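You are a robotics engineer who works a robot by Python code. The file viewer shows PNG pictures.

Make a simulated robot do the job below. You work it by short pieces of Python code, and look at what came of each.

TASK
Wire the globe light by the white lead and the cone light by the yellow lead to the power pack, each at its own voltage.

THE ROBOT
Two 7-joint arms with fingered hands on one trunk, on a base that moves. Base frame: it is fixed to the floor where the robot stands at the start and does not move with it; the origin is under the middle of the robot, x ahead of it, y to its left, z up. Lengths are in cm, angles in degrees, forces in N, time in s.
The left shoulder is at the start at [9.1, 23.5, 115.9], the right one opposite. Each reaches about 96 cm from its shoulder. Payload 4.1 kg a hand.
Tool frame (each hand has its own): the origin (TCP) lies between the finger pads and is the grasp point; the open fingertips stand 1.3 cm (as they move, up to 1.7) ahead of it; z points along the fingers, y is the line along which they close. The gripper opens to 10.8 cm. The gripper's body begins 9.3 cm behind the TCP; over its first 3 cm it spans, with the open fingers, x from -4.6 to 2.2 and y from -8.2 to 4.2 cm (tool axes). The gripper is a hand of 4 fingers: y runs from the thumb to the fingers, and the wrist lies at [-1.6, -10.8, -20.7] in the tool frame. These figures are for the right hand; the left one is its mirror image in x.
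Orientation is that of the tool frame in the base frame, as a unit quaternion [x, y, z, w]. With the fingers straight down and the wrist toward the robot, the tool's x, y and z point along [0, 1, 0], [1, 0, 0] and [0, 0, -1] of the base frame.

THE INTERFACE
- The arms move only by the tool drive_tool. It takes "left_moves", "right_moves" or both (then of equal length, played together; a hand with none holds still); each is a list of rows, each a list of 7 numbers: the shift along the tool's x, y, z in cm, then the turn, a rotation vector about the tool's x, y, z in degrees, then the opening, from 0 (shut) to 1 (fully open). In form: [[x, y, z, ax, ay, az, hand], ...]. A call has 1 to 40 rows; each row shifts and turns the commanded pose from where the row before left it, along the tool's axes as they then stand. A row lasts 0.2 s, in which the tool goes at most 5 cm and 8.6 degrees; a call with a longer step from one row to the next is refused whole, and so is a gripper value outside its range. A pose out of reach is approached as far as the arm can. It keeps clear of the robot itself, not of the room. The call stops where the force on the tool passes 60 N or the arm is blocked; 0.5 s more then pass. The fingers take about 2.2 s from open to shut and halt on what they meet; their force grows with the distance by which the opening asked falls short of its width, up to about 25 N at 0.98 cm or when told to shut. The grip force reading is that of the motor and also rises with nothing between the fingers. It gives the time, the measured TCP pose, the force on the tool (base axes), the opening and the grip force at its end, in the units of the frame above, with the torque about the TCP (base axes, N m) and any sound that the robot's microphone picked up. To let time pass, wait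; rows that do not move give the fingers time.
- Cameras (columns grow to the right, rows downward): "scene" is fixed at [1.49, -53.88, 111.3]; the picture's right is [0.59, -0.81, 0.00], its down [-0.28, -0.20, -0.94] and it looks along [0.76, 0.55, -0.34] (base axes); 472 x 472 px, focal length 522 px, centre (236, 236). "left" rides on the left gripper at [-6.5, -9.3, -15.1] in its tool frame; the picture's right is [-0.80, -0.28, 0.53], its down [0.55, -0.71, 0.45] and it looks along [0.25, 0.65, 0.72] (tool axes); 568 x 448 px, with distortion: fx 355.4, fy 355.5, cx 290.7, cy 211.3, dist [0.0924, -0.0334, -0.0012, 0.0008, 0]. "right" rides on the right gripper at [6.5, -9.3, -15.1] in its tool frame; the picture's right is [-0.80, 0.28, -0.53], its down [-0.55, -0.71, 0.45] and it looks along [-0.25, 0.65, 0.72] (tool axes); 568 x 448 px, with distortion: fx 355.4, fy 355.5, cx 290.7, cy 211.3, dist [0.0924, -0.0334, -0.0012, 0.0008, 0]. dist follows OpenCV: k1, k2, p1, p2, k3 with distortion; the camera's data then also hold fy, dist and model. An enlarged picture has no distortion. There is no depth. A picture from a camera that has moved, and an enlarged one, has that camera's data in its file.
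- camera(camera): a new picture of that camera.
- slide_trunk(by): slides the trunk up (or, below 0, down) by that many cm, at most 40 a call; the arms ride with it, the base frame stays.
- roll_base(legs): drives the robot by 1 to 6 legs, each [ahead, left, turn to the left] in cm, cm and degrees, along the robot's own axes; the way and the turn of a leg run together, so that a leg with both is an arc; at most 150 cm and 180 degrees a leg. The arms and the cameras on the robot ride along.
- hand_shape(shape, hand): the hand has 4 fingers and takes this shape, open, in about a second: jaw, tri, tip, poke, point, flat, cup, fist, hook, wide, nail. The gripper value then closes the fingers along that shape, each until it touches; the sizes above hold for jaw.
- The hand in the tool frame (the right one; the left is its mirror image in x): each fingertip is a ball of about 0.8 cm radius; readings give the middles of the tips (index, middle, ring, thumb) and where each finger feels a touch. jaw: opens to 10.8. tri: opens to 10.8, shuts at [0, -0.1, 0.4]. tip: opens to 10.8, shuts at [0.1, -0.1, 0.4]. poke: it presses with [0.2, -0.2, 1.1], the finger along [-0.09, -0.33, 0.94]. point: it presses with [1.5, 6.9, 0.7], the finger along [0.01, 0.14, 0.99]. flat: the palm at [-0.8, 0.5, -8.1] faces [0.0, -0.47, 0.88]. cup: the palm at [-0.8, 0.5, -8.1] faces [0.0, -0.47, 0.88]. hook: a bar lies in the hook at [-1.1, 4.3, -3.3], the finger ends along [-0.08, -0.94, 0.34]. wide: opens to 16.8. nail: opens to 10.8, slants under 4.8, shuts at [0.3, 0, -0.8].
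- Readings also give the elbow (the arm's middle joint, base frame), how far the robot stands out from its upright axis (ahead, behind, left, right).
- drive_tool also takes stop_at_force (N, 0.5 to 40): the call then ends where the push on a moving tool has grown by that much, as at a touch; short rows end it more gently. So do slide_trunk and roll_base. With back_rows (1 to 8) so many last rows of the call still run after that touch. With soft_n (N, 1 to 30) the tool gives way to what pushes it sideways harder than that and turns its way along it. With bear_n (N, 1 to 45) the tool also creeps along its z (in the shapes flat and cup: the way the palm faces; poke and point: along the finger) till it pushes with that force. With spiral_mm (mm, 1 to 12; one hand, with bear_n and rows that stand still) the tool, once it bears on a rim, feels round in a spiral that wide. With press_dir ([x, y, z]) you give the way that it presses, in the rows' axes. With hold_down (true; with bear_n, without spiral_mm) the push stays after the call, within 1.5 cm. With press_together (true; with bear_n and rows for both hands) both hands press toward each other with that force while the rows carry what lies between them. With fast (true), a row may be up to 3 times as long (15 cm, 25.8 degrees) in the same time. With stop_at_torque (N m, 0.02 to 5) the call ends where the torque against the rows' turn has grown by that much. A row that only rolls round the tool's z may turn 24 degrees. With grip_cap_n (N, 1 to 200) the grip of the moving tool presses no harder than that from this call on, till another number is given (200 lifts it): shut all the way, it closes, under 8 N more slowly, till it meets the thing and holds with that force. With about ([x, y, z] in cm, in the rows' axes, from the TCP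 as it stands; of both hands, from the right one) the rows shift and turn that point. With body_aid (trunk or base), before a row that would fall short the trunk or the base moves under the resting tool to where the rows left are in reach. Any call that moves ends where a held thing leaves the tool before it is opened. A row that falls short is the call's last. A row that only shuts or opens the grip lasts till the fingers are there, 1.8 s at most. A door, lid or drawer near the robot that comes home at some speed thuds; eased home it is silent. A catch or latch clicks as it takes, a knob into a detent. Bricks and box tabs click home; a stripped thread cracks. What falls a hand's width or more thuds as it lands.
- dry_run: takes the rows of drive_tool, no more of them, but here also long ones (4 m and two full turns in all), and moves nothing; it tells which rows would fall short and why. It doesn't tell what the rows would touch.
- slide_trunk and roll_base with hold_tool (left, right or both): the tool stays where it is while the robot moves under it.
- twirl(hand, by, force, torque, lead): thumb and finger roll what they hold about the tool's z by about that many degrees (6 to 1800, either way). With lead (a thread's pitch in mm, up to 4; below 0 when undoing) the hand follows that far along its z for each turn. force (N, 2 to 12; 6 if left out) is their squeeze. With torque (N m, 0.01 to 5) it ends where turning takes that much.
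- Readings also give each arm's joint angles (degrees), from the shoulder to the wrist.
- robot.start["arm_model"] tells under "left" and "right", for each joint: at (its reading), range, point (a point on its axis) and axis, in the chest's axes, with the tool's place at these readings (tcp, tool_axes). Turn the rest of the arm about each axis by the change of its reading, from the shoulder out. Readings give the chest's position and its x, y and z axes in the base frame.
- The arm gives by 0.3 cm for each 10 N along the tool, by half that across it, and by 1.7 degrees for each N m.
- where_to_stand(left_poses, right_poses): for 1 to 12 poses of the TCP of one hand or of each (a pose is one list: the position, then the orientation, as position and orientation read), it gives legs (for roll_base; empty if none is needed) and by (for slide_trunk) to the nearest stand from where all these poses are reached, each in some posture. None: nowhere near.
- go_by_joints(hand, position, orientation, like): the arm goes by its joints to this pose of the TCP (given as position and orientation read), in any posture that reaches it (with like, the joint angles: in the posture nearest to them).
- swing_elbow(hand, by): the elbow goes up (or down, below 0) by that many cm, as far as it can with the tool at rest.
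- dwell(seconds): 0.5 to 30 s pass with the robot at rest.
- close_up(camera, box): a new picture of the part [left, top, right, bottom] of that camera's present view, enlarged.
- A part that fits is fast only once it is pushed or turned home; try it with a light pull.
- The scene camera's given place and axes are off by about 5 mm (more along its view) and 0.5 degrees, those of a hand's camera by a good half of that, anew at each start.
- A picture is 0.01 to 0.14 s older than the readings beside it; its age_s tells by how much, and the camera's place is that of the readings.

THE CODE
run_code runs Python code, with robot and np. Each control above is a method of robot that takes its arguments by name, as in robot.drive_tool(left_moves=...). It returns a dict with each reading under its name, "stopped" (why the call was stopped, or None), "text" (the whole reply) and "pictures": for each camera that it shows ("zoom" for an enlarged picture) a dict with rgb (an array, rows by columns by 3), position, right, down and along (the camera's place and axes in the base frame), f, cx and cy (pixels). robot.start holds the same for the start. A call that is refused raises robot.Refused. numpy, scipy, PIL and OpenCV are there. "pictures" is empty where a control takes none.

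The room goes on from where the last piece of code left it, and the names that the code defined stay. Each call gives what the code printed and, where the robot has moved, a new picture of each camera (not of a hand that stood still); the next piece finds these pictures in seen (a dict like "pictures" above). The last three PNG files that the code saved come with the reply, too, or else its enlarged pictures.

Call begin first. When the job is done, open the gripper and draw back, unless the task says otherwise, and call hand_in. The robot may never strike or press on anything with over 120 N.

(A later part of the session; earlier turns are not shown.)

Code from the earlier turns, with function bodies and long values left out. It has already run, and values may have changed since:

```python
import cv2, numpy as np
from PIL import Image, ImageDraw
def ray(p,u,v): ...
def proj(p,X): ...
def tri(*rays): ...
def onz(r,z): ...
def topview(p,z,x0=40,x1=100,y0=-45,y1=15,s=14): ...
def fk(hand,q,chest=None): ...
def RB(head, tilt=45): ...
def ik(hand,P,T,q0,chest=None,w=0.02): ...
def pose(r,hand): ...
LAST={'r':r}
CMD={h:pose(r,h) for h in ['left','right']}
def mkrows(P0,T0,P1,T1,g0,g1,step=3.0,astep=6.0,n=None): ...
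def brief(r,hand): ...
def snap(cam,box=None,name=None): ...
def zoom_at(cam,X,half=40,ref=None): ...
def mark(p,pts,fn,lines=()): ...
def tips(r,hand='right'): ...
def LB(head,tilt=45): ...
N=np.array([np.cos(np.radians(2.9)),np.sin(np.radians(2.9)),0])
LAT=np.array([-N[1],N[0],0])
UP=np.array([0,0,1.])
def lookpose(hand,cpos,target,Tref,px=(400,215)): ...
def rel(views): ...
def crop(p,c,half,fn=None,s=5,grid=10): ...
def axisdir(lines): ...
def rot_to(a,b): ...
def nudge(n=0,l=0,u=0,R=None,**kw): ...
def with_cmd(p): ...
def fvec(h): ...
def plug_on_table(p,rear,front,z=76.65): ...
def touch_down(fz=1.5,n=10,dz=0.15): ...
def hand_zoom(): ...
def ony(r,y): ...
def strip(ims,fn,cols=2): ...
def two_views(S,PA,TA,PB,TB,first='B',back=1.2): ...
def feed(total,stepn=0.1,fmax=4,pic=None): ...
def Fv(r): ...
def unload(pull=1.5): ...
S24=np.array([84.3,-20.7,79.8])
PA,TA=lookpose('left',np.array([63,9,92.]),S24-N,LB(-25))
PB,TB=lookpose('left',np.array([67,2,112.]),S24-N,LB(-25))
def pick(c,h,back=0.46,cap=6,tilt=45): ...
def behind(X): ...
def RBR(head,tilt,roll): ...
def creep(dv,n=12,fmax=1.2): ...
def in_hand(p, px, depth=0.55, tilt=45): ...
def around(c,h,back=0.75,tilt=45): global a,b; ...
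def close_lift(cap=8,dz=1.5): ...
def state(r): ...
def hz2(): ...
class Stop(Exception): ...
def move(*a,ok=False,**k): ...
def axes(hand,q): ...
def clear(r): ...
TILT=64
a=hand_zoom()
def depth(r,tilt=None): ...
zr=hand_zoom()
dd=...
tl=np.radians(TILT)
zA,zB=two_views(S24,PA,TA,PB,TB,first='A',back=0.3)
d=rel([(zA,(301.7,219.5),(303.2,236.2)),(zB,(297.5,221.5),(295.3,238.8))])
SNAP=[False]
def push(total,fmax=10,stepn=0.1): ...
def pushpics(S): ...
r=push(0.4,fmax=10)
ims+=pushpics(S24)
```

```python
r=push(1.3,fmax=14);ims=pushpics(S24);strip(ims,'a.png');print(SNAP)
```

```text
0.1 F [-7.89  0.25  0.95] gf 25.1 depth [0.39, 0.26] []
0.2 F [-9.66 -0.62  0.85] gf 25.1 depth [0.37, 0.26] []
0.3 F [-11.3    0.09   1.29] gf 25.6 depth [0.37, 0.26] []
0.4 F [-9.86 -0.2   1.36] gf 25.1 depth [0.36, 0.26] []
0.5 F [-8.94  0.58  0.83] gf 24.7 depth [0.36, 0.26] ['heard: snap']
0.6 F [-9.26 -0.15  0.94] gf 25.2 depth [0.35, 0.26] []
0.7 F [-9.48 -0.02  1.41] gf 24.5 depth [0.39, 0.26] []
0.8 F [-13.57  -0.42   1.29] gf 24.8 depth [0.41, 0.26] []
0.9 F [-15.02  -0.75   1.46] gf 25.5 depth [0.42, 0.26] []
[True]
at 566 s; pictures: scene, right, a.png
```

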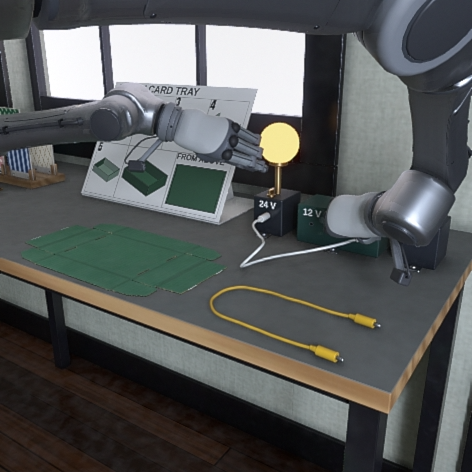

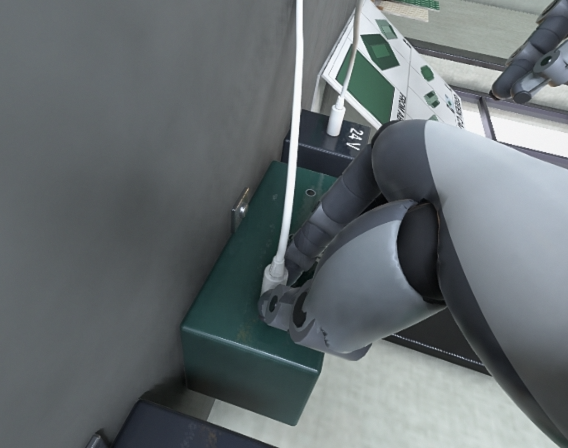

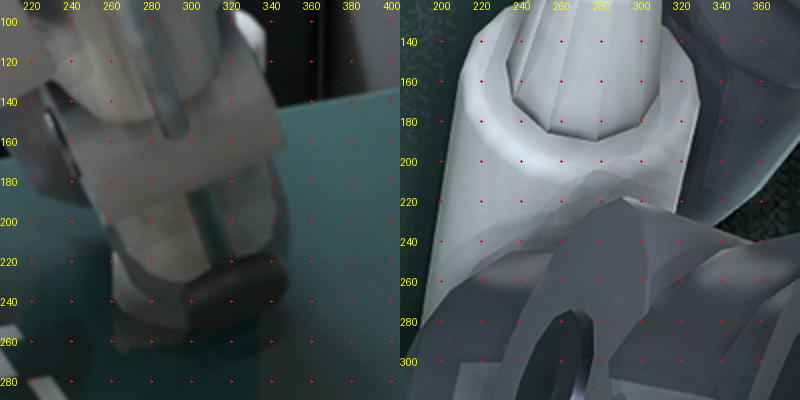

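```python
r=unload(pull=1.0)
r=nudge(0.12,0,0,tail=2,quiet=True)
SEAT_24=CMD['right'];print(SEAT_24[0])
r=move('right',None,None,0.22,tail=3,quiet=True)
r=move('right',CMD['right'][0]+np.array([-1.0,0,3]),None,step=0.6,stop_at_force=4,quiet=True)
r=move('right',[75,-23,88],RB(-5,60),step=1.5,quiet=True);clear(r)
zA2=zoom_at('left',S24-1.5*N,38);Image.fromarray(zA2['rgb']).save('a.png')
r=move('left',[64,22,100],LB(-30),quiet=True)
r=move('right',[66,-29,88],RB(-55,50),step=2,astep=5,quiet=True);clear(r)
r=move('right',[61.2,-30.8,83],RB(-90,45),0.24,step=2,astep=5,stop_at_force=5);clear(r)
vY=zoom_at('right',[61.2,-31.4,77],55);Image.fromarray(vY['rgb']).save('b.png')
```

```text
back [-9.53 -0.66  0.83] 25.5 []
back [-5.49 -1.07  0.22] 24.6 []
back [-1.39  0.21 -1.2 ] 24.8 []
back [ 1.3   1.53 -0.19] 18.8 []
[ 83.   -21.27  80.62]
   cap [ 63.15 -39.86 101.48] low 97.5 cam [ 57.75 -30.71  90.46] elbow [37.23, -49.13, 120.61] q [  84.9   64.5 -113.1   88.3  -85.7  -14.   116.8]
   cap [ 43.43 -28.55  96.31] low 93.3 cam [ 49.16 -21.31  93.02] elbow [37.46, -48.32, 122.57] q [  90.1   63.3 -123.7  122.1    6.9  -68.1   66.9]
right P [ 61.03 -30.93  83.01] cmd-err [-0.17 -0.13  0.01] ang-err [ 0.1  -0.03 -0.07] F [0.5, 0.2, -0.2] w 2.74 gf 0.0 stopped None
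   q [83.7, 54.0, -116.0, 120.4, 31.6, -93.6, 86.2] elbow [41.1, -44.25, 117.92]
   cap [ 42.04 -21.    94.26] low 90.7 cam [ 51.54 -15.44  89.33] elbow [41.1, -44.25, 117.92] q [  83.7   54.  -116.   120.4   31.6  -93.6   86.2]
at 586 s; pictures: scene, right, left, a.png, b.png
```

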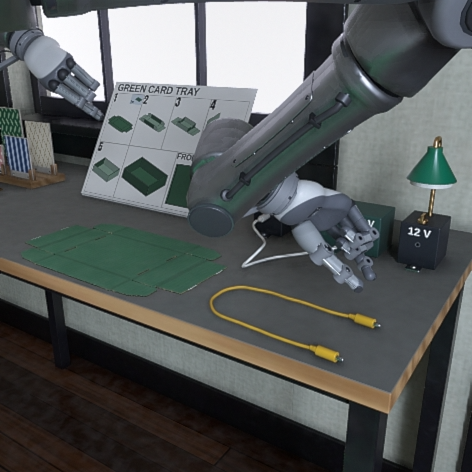

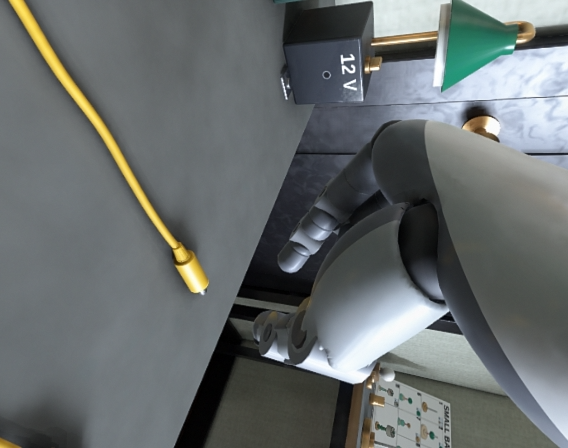

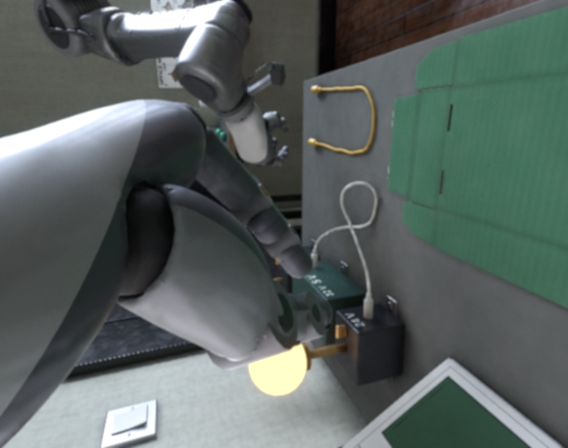

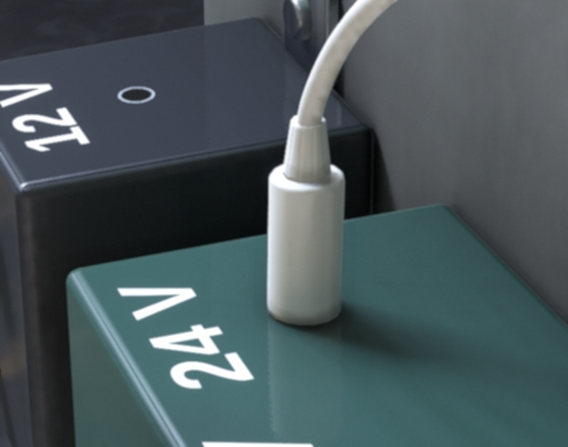

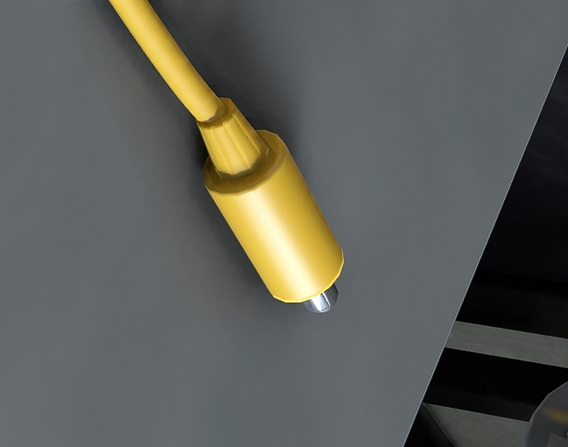

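```python
c,h=plug_on_table(vY,(243,162),(307,272))
print('dia',np.hypot(283-203,142-181)/vY['f']*((c-[0,-1.3,0]-with_cmd(vY)['position'])@with_cmd(vY)['along']))
r=move('right',[c[0],c[1]+0.6,80],RB(h,45),0.24,step=1,quiet=True)
vY2=zoom_at('right',c+[0,0,1],60);crop(vY2,(240,210),130,'a.png',3,20)
b=zoom_at('scene',c+[0,0,1],30);Image.fromarray(b['rgb']).save('b.png')
```

```text
rear [ 61.64 -30.36  76.65] front [ 61.55 -32.98  76.65] len 2.6194605792922543 heading -92.1040939340591
dia 1.2573709420497035
at 587 s; pictures: scene, right, a.png, b.png
```

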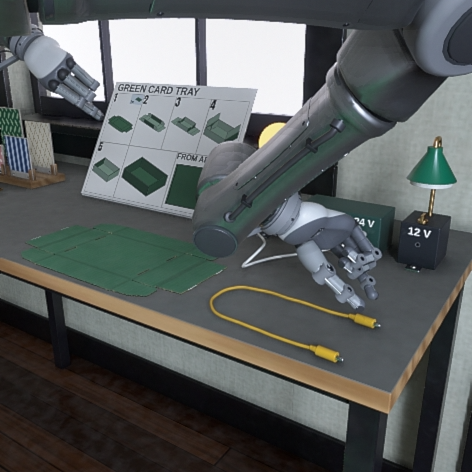

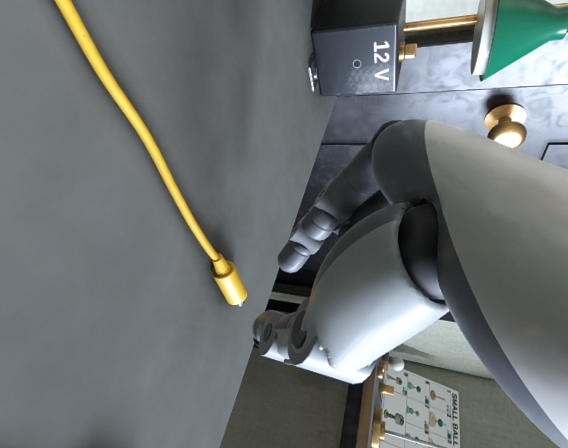

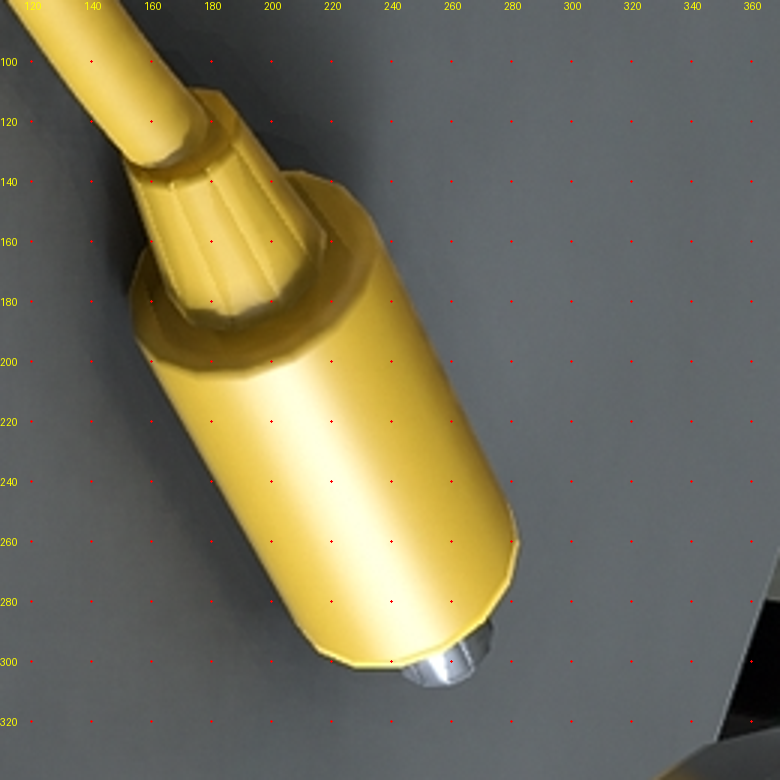

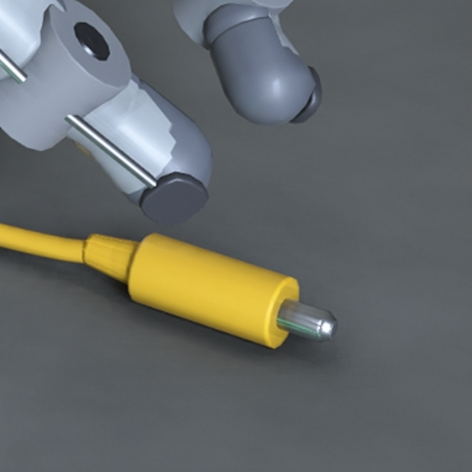

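```python
c,h=plug_on_table(vY2,(194,170.5),(246,271))
def around_flat(c,h,back=0.8):
    global a,b
    f=fvec(h);P=c-back*f;P[2]=80
    r=move('right',P,RB(h,TILT),0.23,step=0.8,astep=3,stop_at_force=3,quiet=True);clear(r);P[2]=77.25
    r=move('right',P,None,step=0.5,stop_at_force=2.5,quiet=True)
    r=touch_down(dz=0.12,fz=1.3);clear(r)
    a=hand_zoom();crop(a,(270,230),200,'a.png',2,20)
    b=zoom_at('scene',c+[0,0,1],30);crop(b,(236,256),200,'b.png',2,20)
    return r
r=around_flat(c,h)
```

```text
rear [ 61.44 -30.27  76.65] front [ 61.31 -32.85  76.65] len 2.579369431075683 heading -92.8173778526403
   cap [ 43.07 -17.09  87.09] low 83.4 cam [ 52.74 -14.13  80.92] elbow [44.84, -37.3, 113.5] q [  82.8   40.7 -122.1  110.1   36.4 -107.    84.3]
[ 61.42 -30.76  77.13] [0.41, 0.14, -0.02] None
[ 61.42 -30.76  77.01] [-0.08, 0.07, -0.03] None
[ 61.42 -30.76  76.89] [-0.22, -0.19, 1.7] [[0.43, 2.07, 1.13], None, None, None]
   cap [ 43.   -17.07  84.09] low 80.3 cam [ 52.69 -14.02  77.8 ] elbow [45.11, -36.52, 110.87] q [  79.6   38.5 -122.6  106.3   34.8 -105.9   85.2]
at 593 s; pictures: scene, right, a.png, b.png
```

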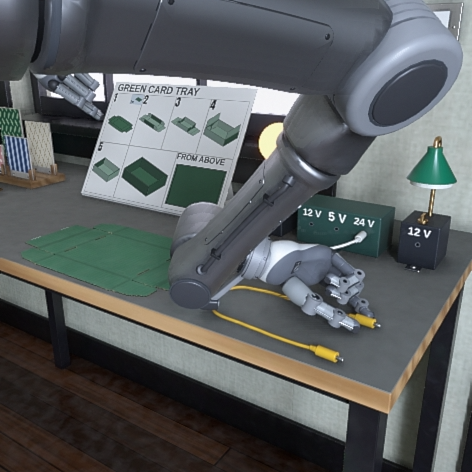

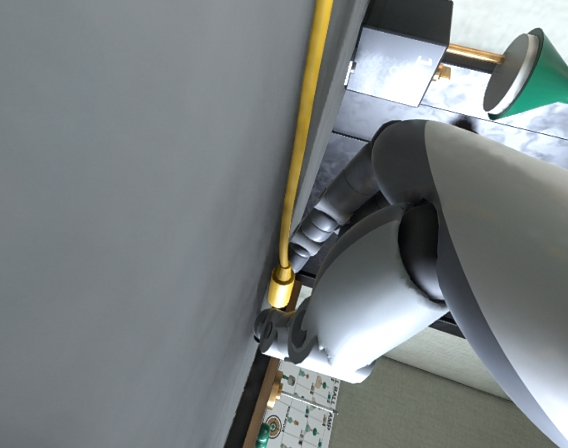

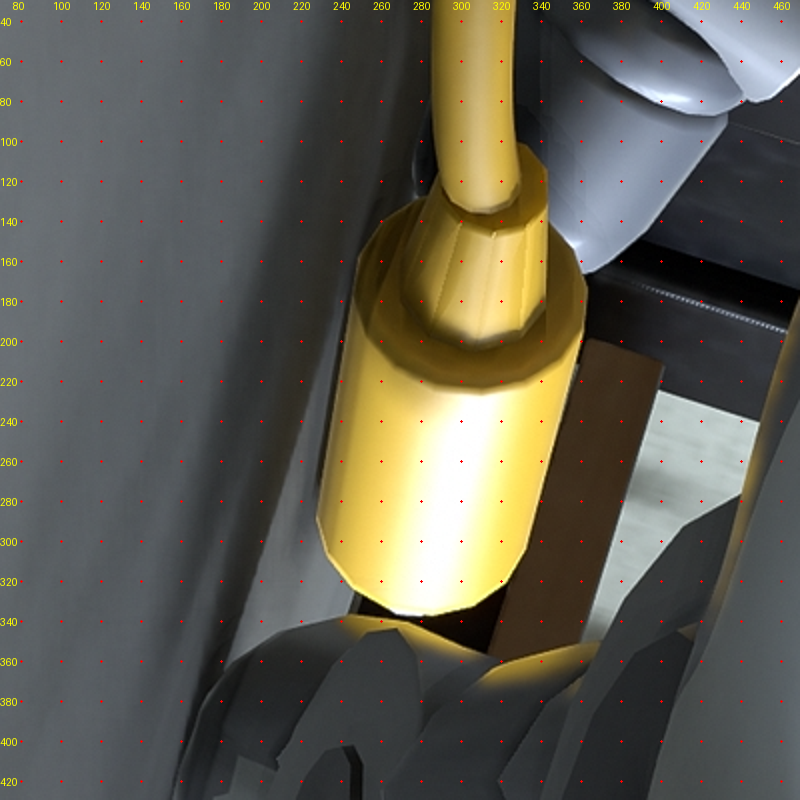

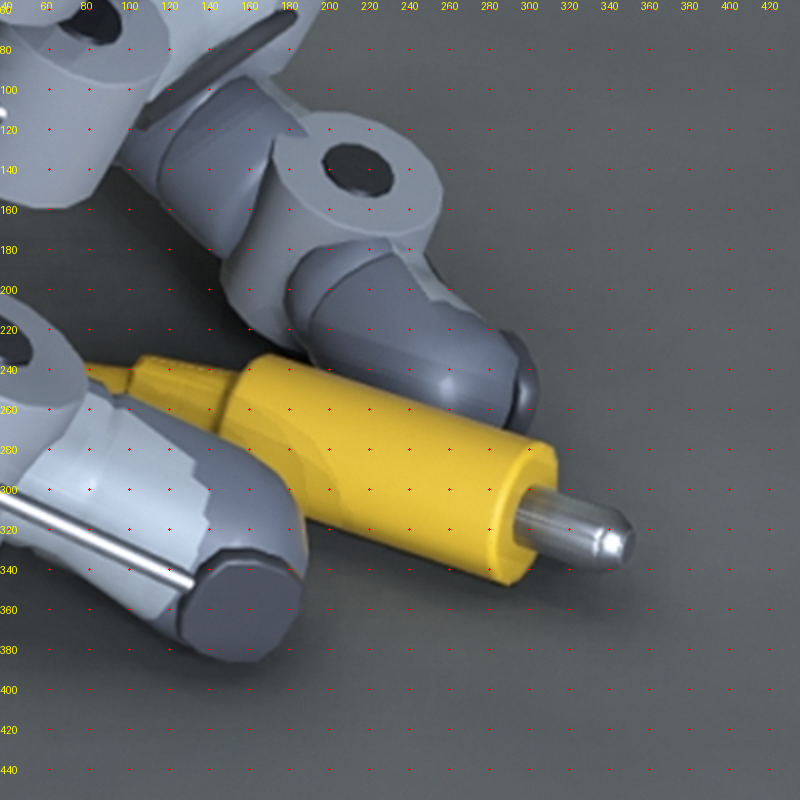

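```python
f=fvec(h);l=np.cross(UP,f)
P=CMD['right'][0]+0.22*f+0.15*l
r=move('right',P+[0,0,0.25],None,quiet=True)
r=move('right',P+[0,0,-0.05],None,tail=3,quiet=True);state(r)
r=close_lift(cap=5,dz=1.0)
r=move('right',None,None,0.0,tail=4,grip_cap_n=25,quiet=True);state(r)
r=move('right',CMD['right'][0]+[0,0,0.5],None,tail=8,quiet=True);state(r)
ims=[crop(hand_zoom(),(280,220),120,None,2,20)]
b=zoom_at('scene',c+[0,0,2],30);ims.append(crop(b,(220,256),120,None,2,20));strip(ims,'a.png')
```

```text
[ 61.55 -30.99  76.84] F [ 0.2  -0.25  2.04] w 2.54 gf 0.0 depth None [[0.34, 2.07, 1.11], None, None, None]
right P [ 61.51 -31.18  77.89] cmd-err [-0.04 -0.19  0.05] ang-err [ 0.01 -0.16 -0.04] F [0.25, 0.31, 0.19] w 0.4 gf 2.9 stopped None
   q [79.8, 39.2, -122.4, 106.7, 34.5, -105.8, 84.7] elbow [44.58, -37.18, 111.88]
[[0.16, 1.1, 0.41], [-0.9, -0.38, -5.83], [-2.74, -0.66, -6.57], [-0.04, -1.3, 0.35]] [[0.18, 0.52, 0.48], None, None, [0.02, -0.73, 0.42]] (np.float64(0.29), np.float64(0.22))
[ 61.55 -30.99  77.84] F [ 0.06 -0.05 -0.19] w 0.33 gf 11.1 depth (np.float64(0.31), np.float64(0.24)) [[0.2, 0.44, 0.49], None, None, [0.08, -0.67, 0.35]]
[ 61.55 -30.99  78.34] F [-0.13 -0.05 -0.16] w 0.33 gf 11.1 depth (np.float64(0.29), np.float64(0.24)) [[0.14, 0.55, 0.46], None, None, [0.09, -0.69, 0.38]]
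at 600 s; pictures: scene, right, a.png
```

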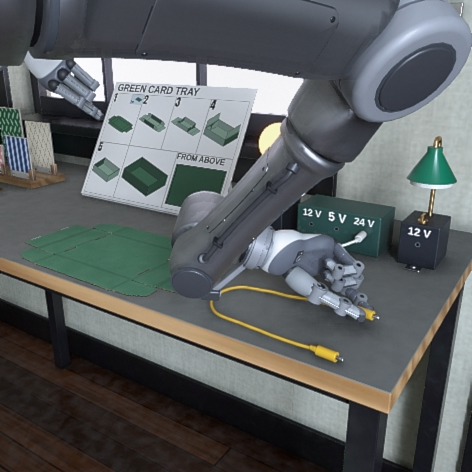

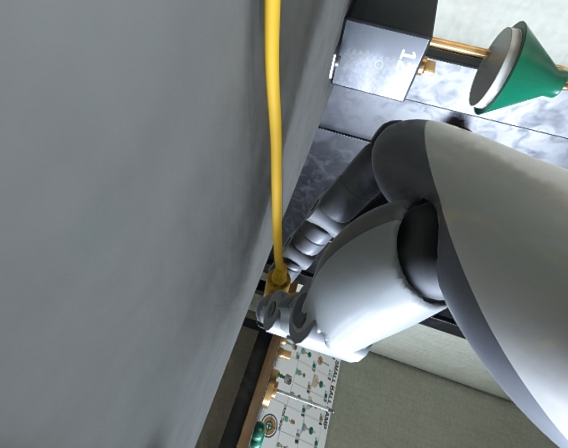

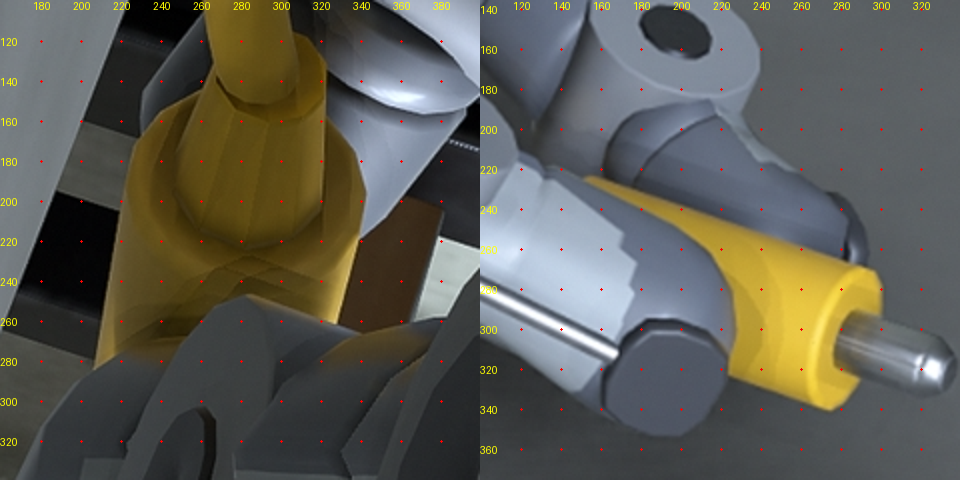

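```python
r=move('right',[63,-30.5,81.5],None,step=1.0,quiet=True);state(r)
r=move('right',[70,-27,86],RB(-70,TILT),step=1.5,astep=4,quiet=True,stop_at_force=5);state(r);clear(r)
r=move('right',[74.5,-19,87],RB(-35,TILT),step=1.5,astep=4,quiet=True,stop_at_force=5);state(r);clear(r)
r=move('right',[77.5,-12,85],RB(0,TILT),step=1.5,astep=4,quiet=True,stop_at_force=5);state(r);clear(r)
```

```text
[ 63.  -30.5  81.5] F [ 0.2 -0.5  0.2] w 0.33 gf 11.6 depth (np.float64(0.27), np.float64(0.24)) [[0.14, 0.53, 0.49], None, None, [0.02, -0.65, 0.41]]
[ 70. -27.  86.] F [-0.1 -0.2  0.3] w 0.39 gf 10.9 depth (np.float64(0.32), np.float64(0.24)) [[0.16, 0.46, 0.47], None, None, [0.14, -0.71, 0.38]]
   cap [ 47.51 -19.79  91.19] low 87.8 cam [ 55.27 -14.71  86.94] elbow [43.91, -38.43, 118.77] q [  93.    45.3 -125.7  111.2   22.3  -88.8   70.3]
[ 74.5 -19.   87. ] F [-1.  -0.1 -1. ] w 0.39 gf 11.3 depth (np.float64(0.31), np.float64(0.24)) [[0.21, 0.51, 0.49], None, None, [0.05, -0.66, 0.41]]
   cap [ 51.51 -24.66  91.02] low 88.1 cam [ 55.49 -17.13  88.01] elbow [42.68, -42.35, 117.99] q [  89.8   51.5 -122.6  107.2   -7.2  -59.8   60.4]
[ 77.5 -12.   85. ] F [-0.3  0.4  0.2] w 0.46 gf 11.1 depth (np.float64(0.27), np.float64(0.21)) [[0.02, 0.66, 0.42], None, None, [0.18, -0.62, 0.41]]
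   cap [ 64.13 -30.87  91.88] low 88.2 cam [ 60.78 -21.41  85.93] elbow [39.48, -46.13, 109.63] q [ 71.7  54.4 -94.5  84.5 -65.1 -10.2  82.7]
at 615 s; pictures: scene, right
```

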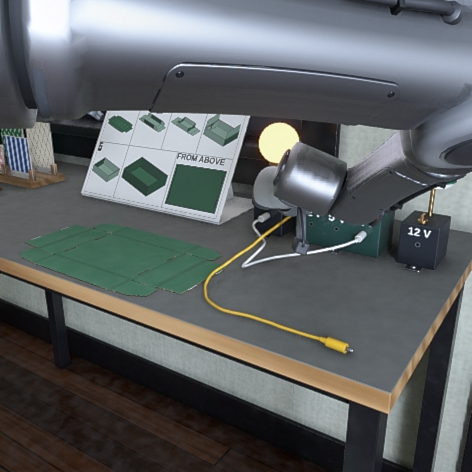

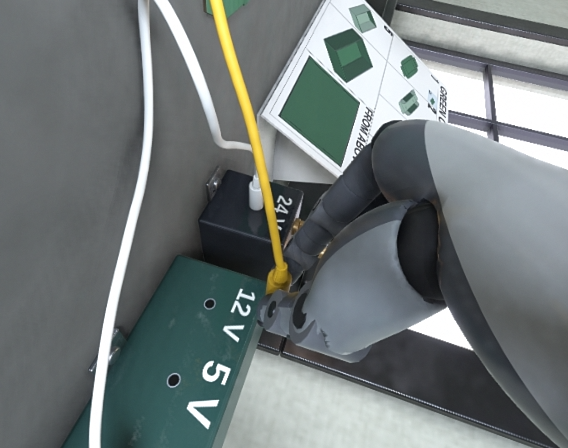

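```python
r=move('right',[79.5,-11.45,80.45],RB(2.9,TILT),step=0.8,astep=4,quiet=True,stop_at_force=3,tail=2);state(r);clear(r)
S12=np.array([83.85,-10.75,79.5])
PA,TA=lookpose('left',np.array([63,19,92.]),S12-N,LB(-25))
PB,TB=lookpose('left',np.array([67,12,112.]),S12-N,LB(-25));print(PA,PB)
zr=hand_zoom()
zA,zB=two_views(S12,PA,TA,PB,TB,first='A',back=1.2);state(LAST['r'])
crop(zA,(315,210),120,'a.png',3);crop(zB,(315,210),120,'b.png',3);crop(zr,(280,220),100,'c.png',4)
```

```text
[ 79.5  -11.45  80.45] F [ 0.    0.04 -0.14] w 0.34 gf 11.4 depth (np.float64(0.26), np.float64(0.28)) [[0.13, 0.5, 0.5], None, None, [0.0, -0.66, 0.41]]
   cap [ 65.17 -30.09  85.13] low 82.0 cam [ 63.21 -21.47  81.62] elbow [36.41, -44.33, 95.82] q [ 49.   43.8 -59.7  73.8 -73.2   9.8  64.4]
[75.53  4.87 91.59] [ 78.05   0.14 102.3 ]
[ 79.5  -11.45  80.45] F [ 0.05  0.   -0.32] w 0.34 gf 11.1 depth (np.float64(0.28), np.float64(0.28)) [[0.14, 0.47, 0.46], None, None, [0.04, -0.75, 0.46]]
at 626 s; pictures: scene, right, left, a.png, b.png, c.png
```

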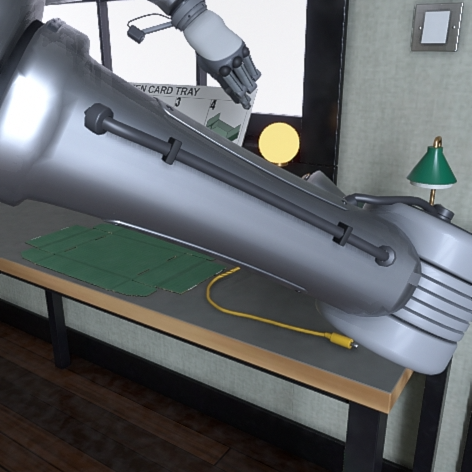

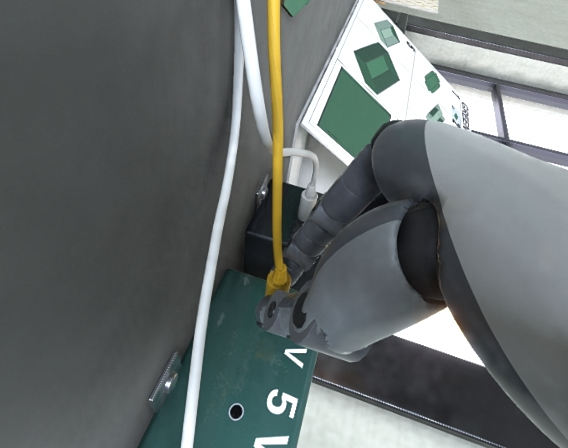

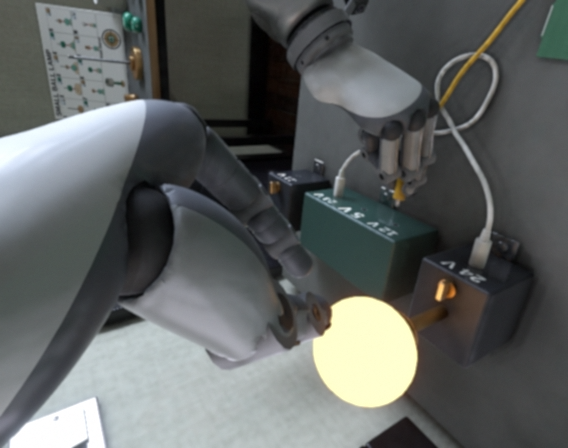

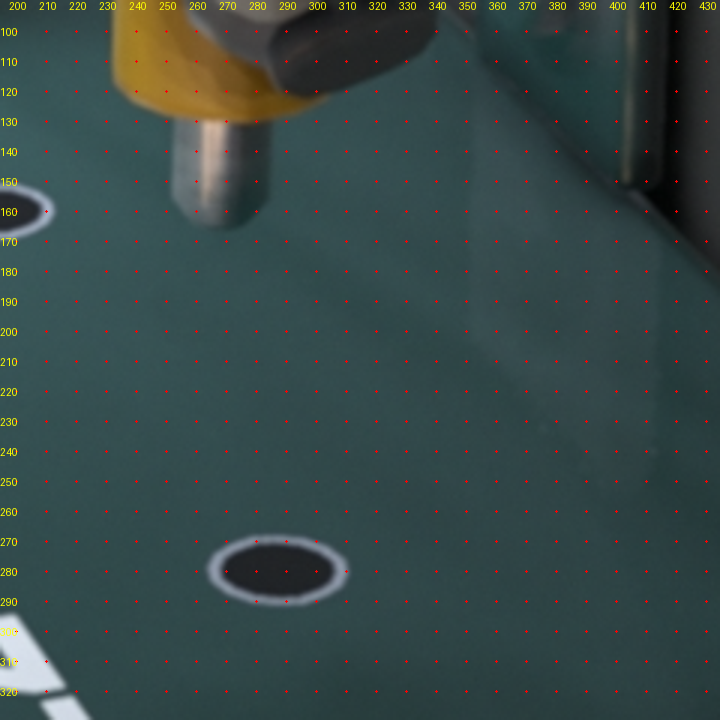

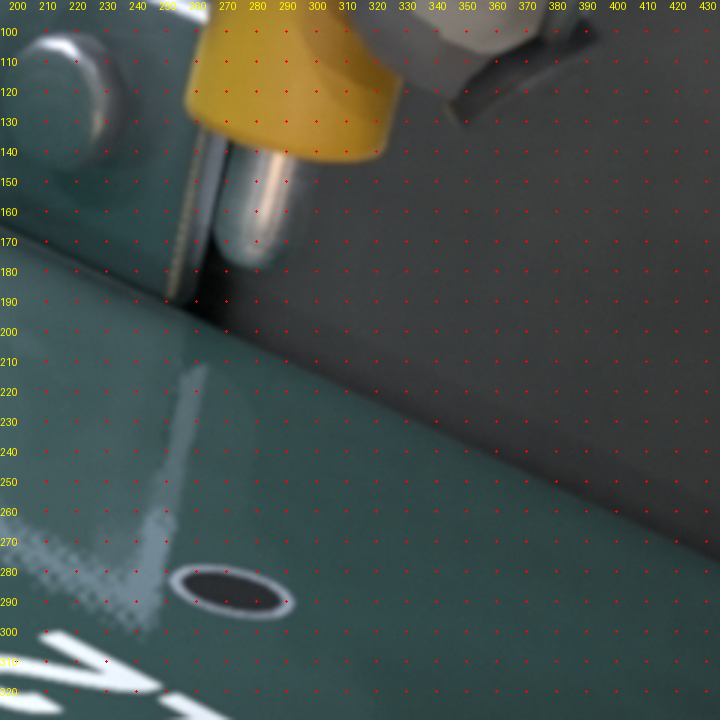

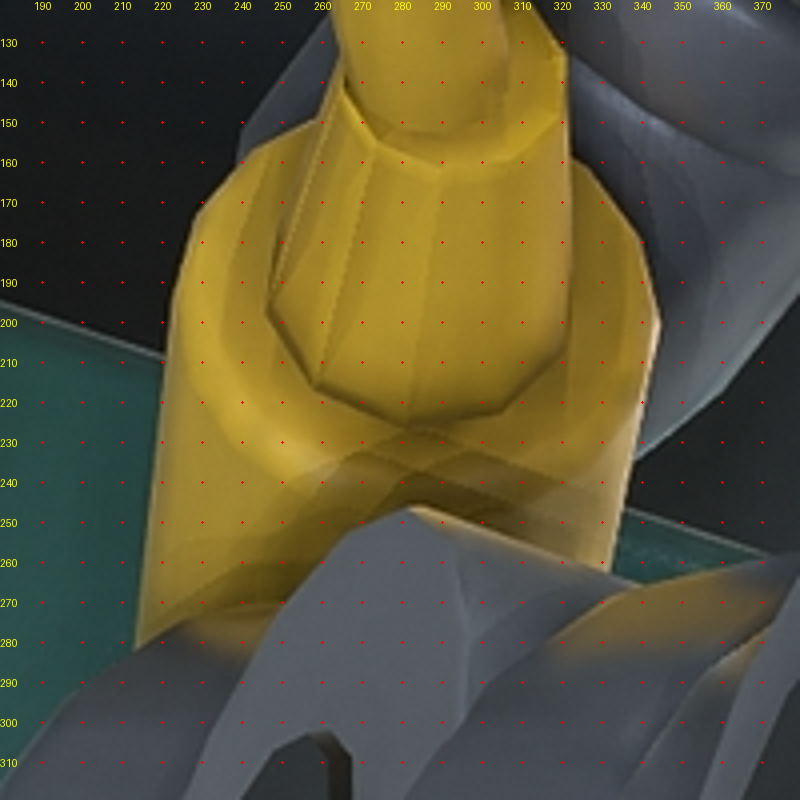

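```python
d=rel([(zA,(268,149.5),(287,279.5)),(zB,(279.5,164.5),(271.8,286.7))])
dd=axisdir([(zr,(222.5,196),(213,280)),(zr,(344.5,200),(332,262)),(zA,(232,92),(231.5,114)),(zB,(264,95),(256,124)),(zB,(328,116),(322.5,139))])
r=nudge(d@N-0.75,d@LAT,d@UP,rot_to(dd,N),stop_at_force=3);state(r);clear(r)
zA,zB=two_views(S12,PA,TA,PB,TB,first='B',back=0.3)
crop(zA,(290,210),70,'a.png',5);crop(zB,(285,210),70,'b.png',5)
```

```text
tip [ 81.43 -11.18  79.73] [0.05, 0.05] hole [ 83.96 -10.82  79.45] [0.07, 0.07]  hole-tip N,LAT,UP [ 2.54  0.23 -0.28]
  plane normal [ 0.03 -0.23 -0.97] angle of N out of plane 1.3
  plane normal [ 0.04 -0.11 -0.99] angle of N out of plane 1.7
  plane normal [-0.   -0.35  0.94] angle of N out of plane -1.2
  plane normal [-0.01 -0.8   0.6 ] angle of N out of plane -3.0
  plane normal [ 0.03 -0.81  0.58] angle of N out of plane -0.5
dir [1.   0.03 0.03] yaw 1.7278073010125656 pitch 1.6630681747606315 res px [-0.09  0.2   0.31 -0.56  0.59]
right P [ 81.1  -11.2   80.24] cmd-err [-0.19 -0.02 -0.  ] ang-err [0.26 0.18 0.12] F [0.07, -0.35, -0.12] w 0.34 gf 11.6 stopped None
   q [46.6, 38.6, -53.4, 67.1, -68.9, 16.2, 54.5] elbow [36.52, -42.05, 94.5]
[ 81.29 -11.18  80.24] F [ 0.07 -0.35 -0.12] w 0.34 gf 11.6 depth (np.float64(0.27), np.float64(0.25)) [[0.17, 0.49, 0.49], None, None, [0.01, -0.72, 0.38]]
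   cap [ 66.11 -29.78  84.11] low 81.4 cam [ 65.06 -21.81  81.77] elbow [36.52, -42.05, 94.5] q [ 46.6  38.6 -53.4  67.1 -68.9  16.2  54.5]
at 630 s; pictures: scene, right, left, a.png, b.png
```

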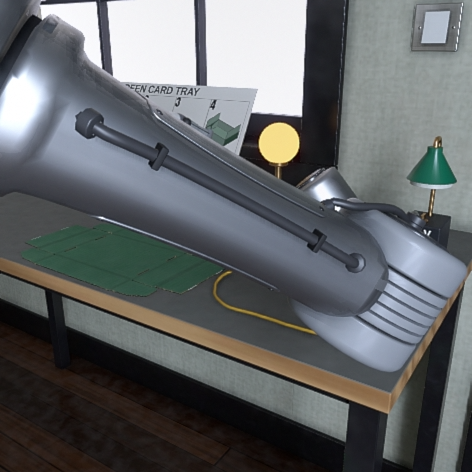

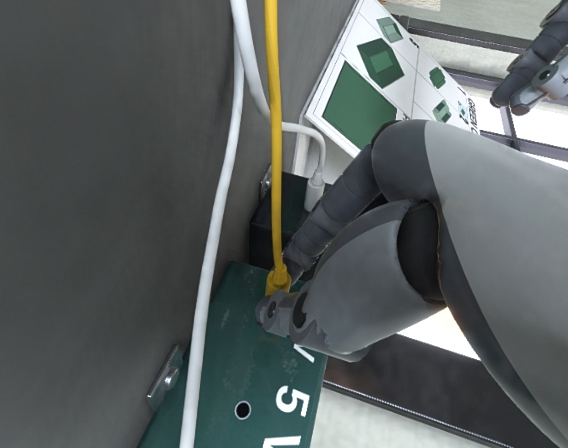

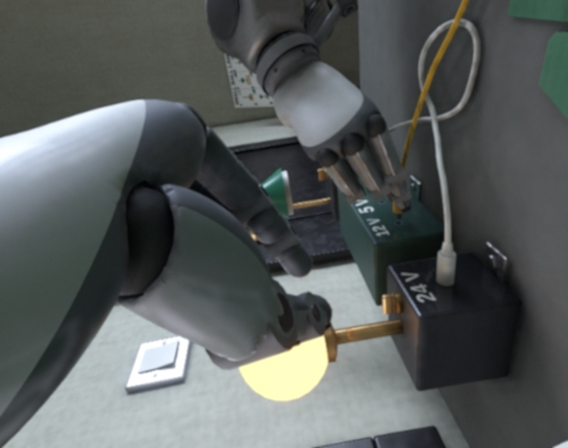

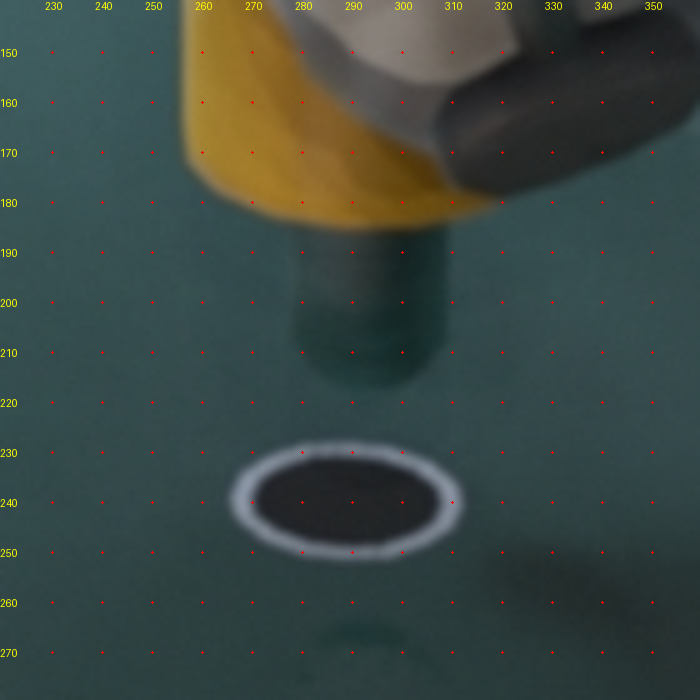

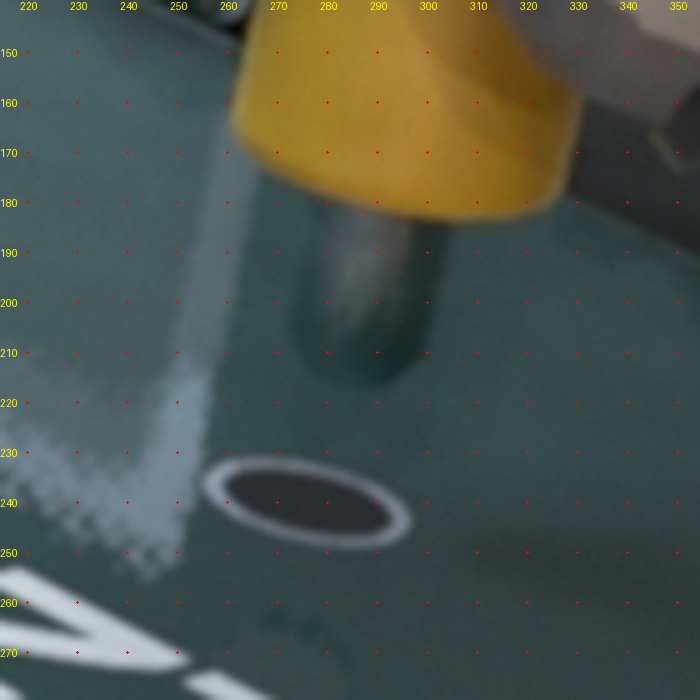

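```python
d=rel([(zA,(293.3,202),(288.8,239.7)),(zB,(286.3,203),(275.8,240))])
r=nudge(d@N-0.4,d@LAT,d@UP,stop_at_force=2);state(r)
zA,zB=two_views(S12,PA,TA,PB,TB,first='A',back=0.3)
crop(zA,(290,210),70,'a.png',5);crop(zB,(285,210),70,'b.png',5)
```

```text
tip [ 83.25 -11.01  79.29] [0.02, 0.02] hole [ 84.04 -10.98  79.35] [0.01, 0.01]  hole-tip N,LAT,UP [ 0.78 -0.01  0.06]
right P [ 81.48 -11.24  80.35] cmd-err [-0.19 -0.07  0.05] ang-err [0.26 0.18 0.12] F [-0.31, -0.22, -0.11] w 0.34 gf 11.5 stopped None
   q [45.7, 36.9, -51.8, 64.9, -67.6, 17.1, 51.0] elbow [36.49, -40.96, 94.74]
[ 81.67 -11.17  80.3 ] F [-0.31 -0.22 -0.11] w 0.34 gf 11.5 depth (np.float64(0.27), np.float64(0.25)) [[0.14, 0.53, 0.5], None, None, [0.05, -0.78, 0.34]]
at 634 s; pictures: scene, right, left, a.png, b.png
```

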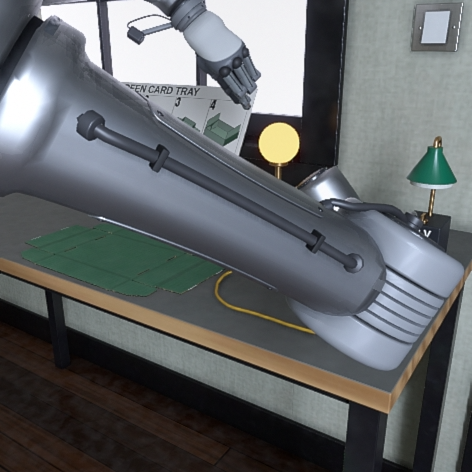

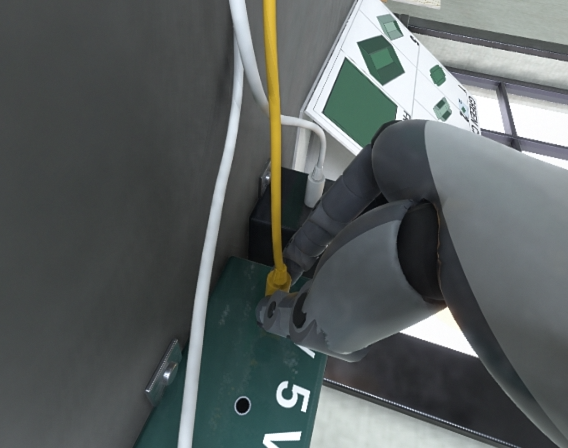

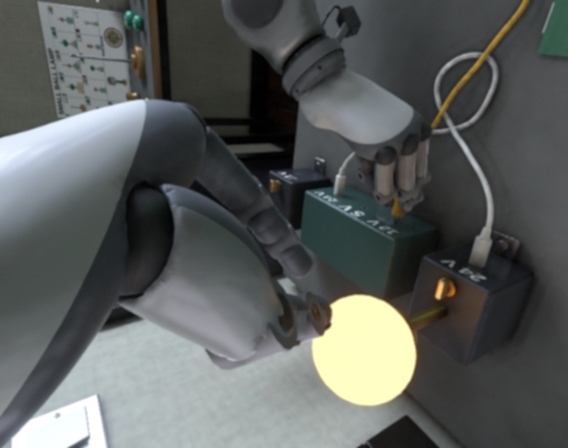

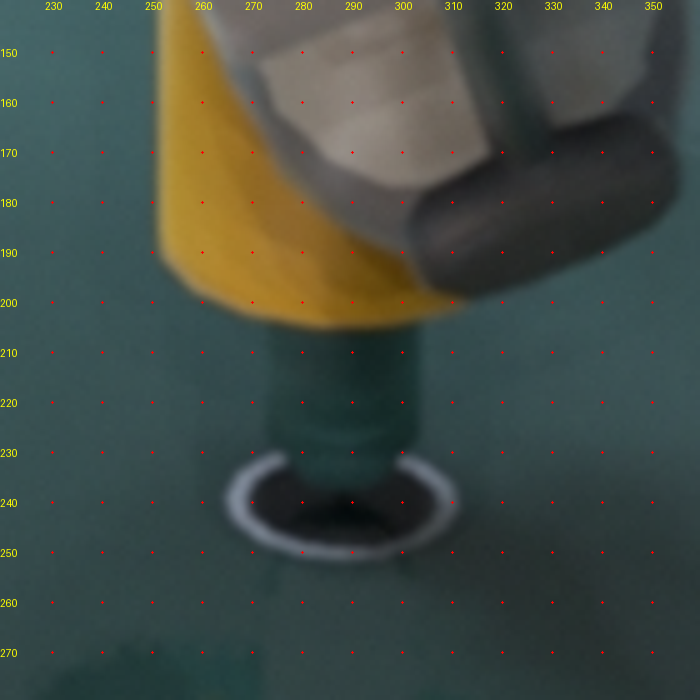

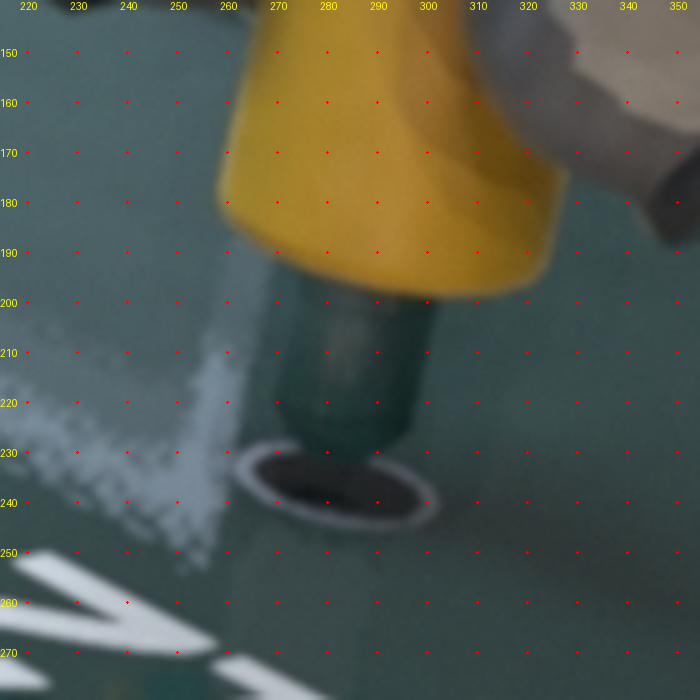

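```python
d=rel([(zA,(288.2,222),(287.8,240)),(zB,(283.6,218),(281.8,236.5))])
r=nudge(0,0.7*(d@LAT),0.7*(d@UP),quiet=True)
r=move('left',PA,TA,quiet=True)
SNAP=[False]
r=push(0.8,fmax=6);ims=pushpics(S12)
if depth(r) is not None and depth(r)[0]-depth(r)[1]<0.2:
    r=push(1.5,fmax=14)
ims+=pushpics(S12);strip(ims,'a.png');print(SNAP);clear(r)
```

```text
tip [ 83.62 -10.94  79.38] [0.03, 0.03] hole [ 83.97 -10.86  79.4 ] [0.01, 0.01]  hole-tip N,LAT,UP [0.35 0.06 0.02]
0.1 F [ 0.18  0.03 -0.38] gf 11.1 depth [0.2, 0.27] []
0.2 F [-0.77 -0.98  0.15] gf 10.9 depth [0.19, 0.22] []
0.3 F [-2.11 -0.57  0.16] gf 10.9 depth [0.24, 0.24] []
0.4 F [-2.12 -1.17  0.47] gf 19.7 depth [0.61, 0.68] []
0.5 F [-4.96  0.06 -0.62] gf 24.9 depth [0.27, 0.23] []
0.6 F [-4.55  1.04 -0.74] gf 24.8 depth [0.32, 0.23] []
0.7 F [-5.64  0.69 -0.9 ] gf 24.9 depth [0.28, 0.23] []
0.8 F [-6.88 -1.13 -0.03] gf 24.6 depth [0.2, 0.23] []
0.1 F [-7.95 -1.06 -0.53] gf 25.2 depth [0.22, 0.23] []
0.2 F [-9.44 -0.68 -0.52] gf 24.5 depth [0.25, 0.23] []
0.3 F [-8.67  0.32 -0.76] gf 24.9 depth [0.28, 0.23] []
0.4 F [-9.61  0.04 -0.86] gf 25.5 depth [0.27, 0.23] []
0.5 F [-11.85  -1.41  -0.44] gf 25.6 depth [0.23, 0.23] []
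0.6 F [-8.84 -0.72 -0.25] gf 25.4 depth [0.22, 0.23] ['heard: snap']
0.7 F [-11.12  -1.01  -0.51] gf 25.5 depth [0.24, 0.23] []
0.8 F [-12.87  -1.65   0.65] gf 24.5 depth [0.19, 0.23] []
0.9 F [-14.08  -0.66   0.01] gf 24.6 depth [0.33, 0.23] []
[True]
   cap [ 66.91 -29.    83.54] low 81.2 cam [ 66.75 -21.59  81.85] elbow [37.02, -39.41, 94.47] q [ 46.4  34.6 -50.2  60.9 -65.6  19.3  47.4]
at 660 s; pictures: scene, right, left, a.png
```

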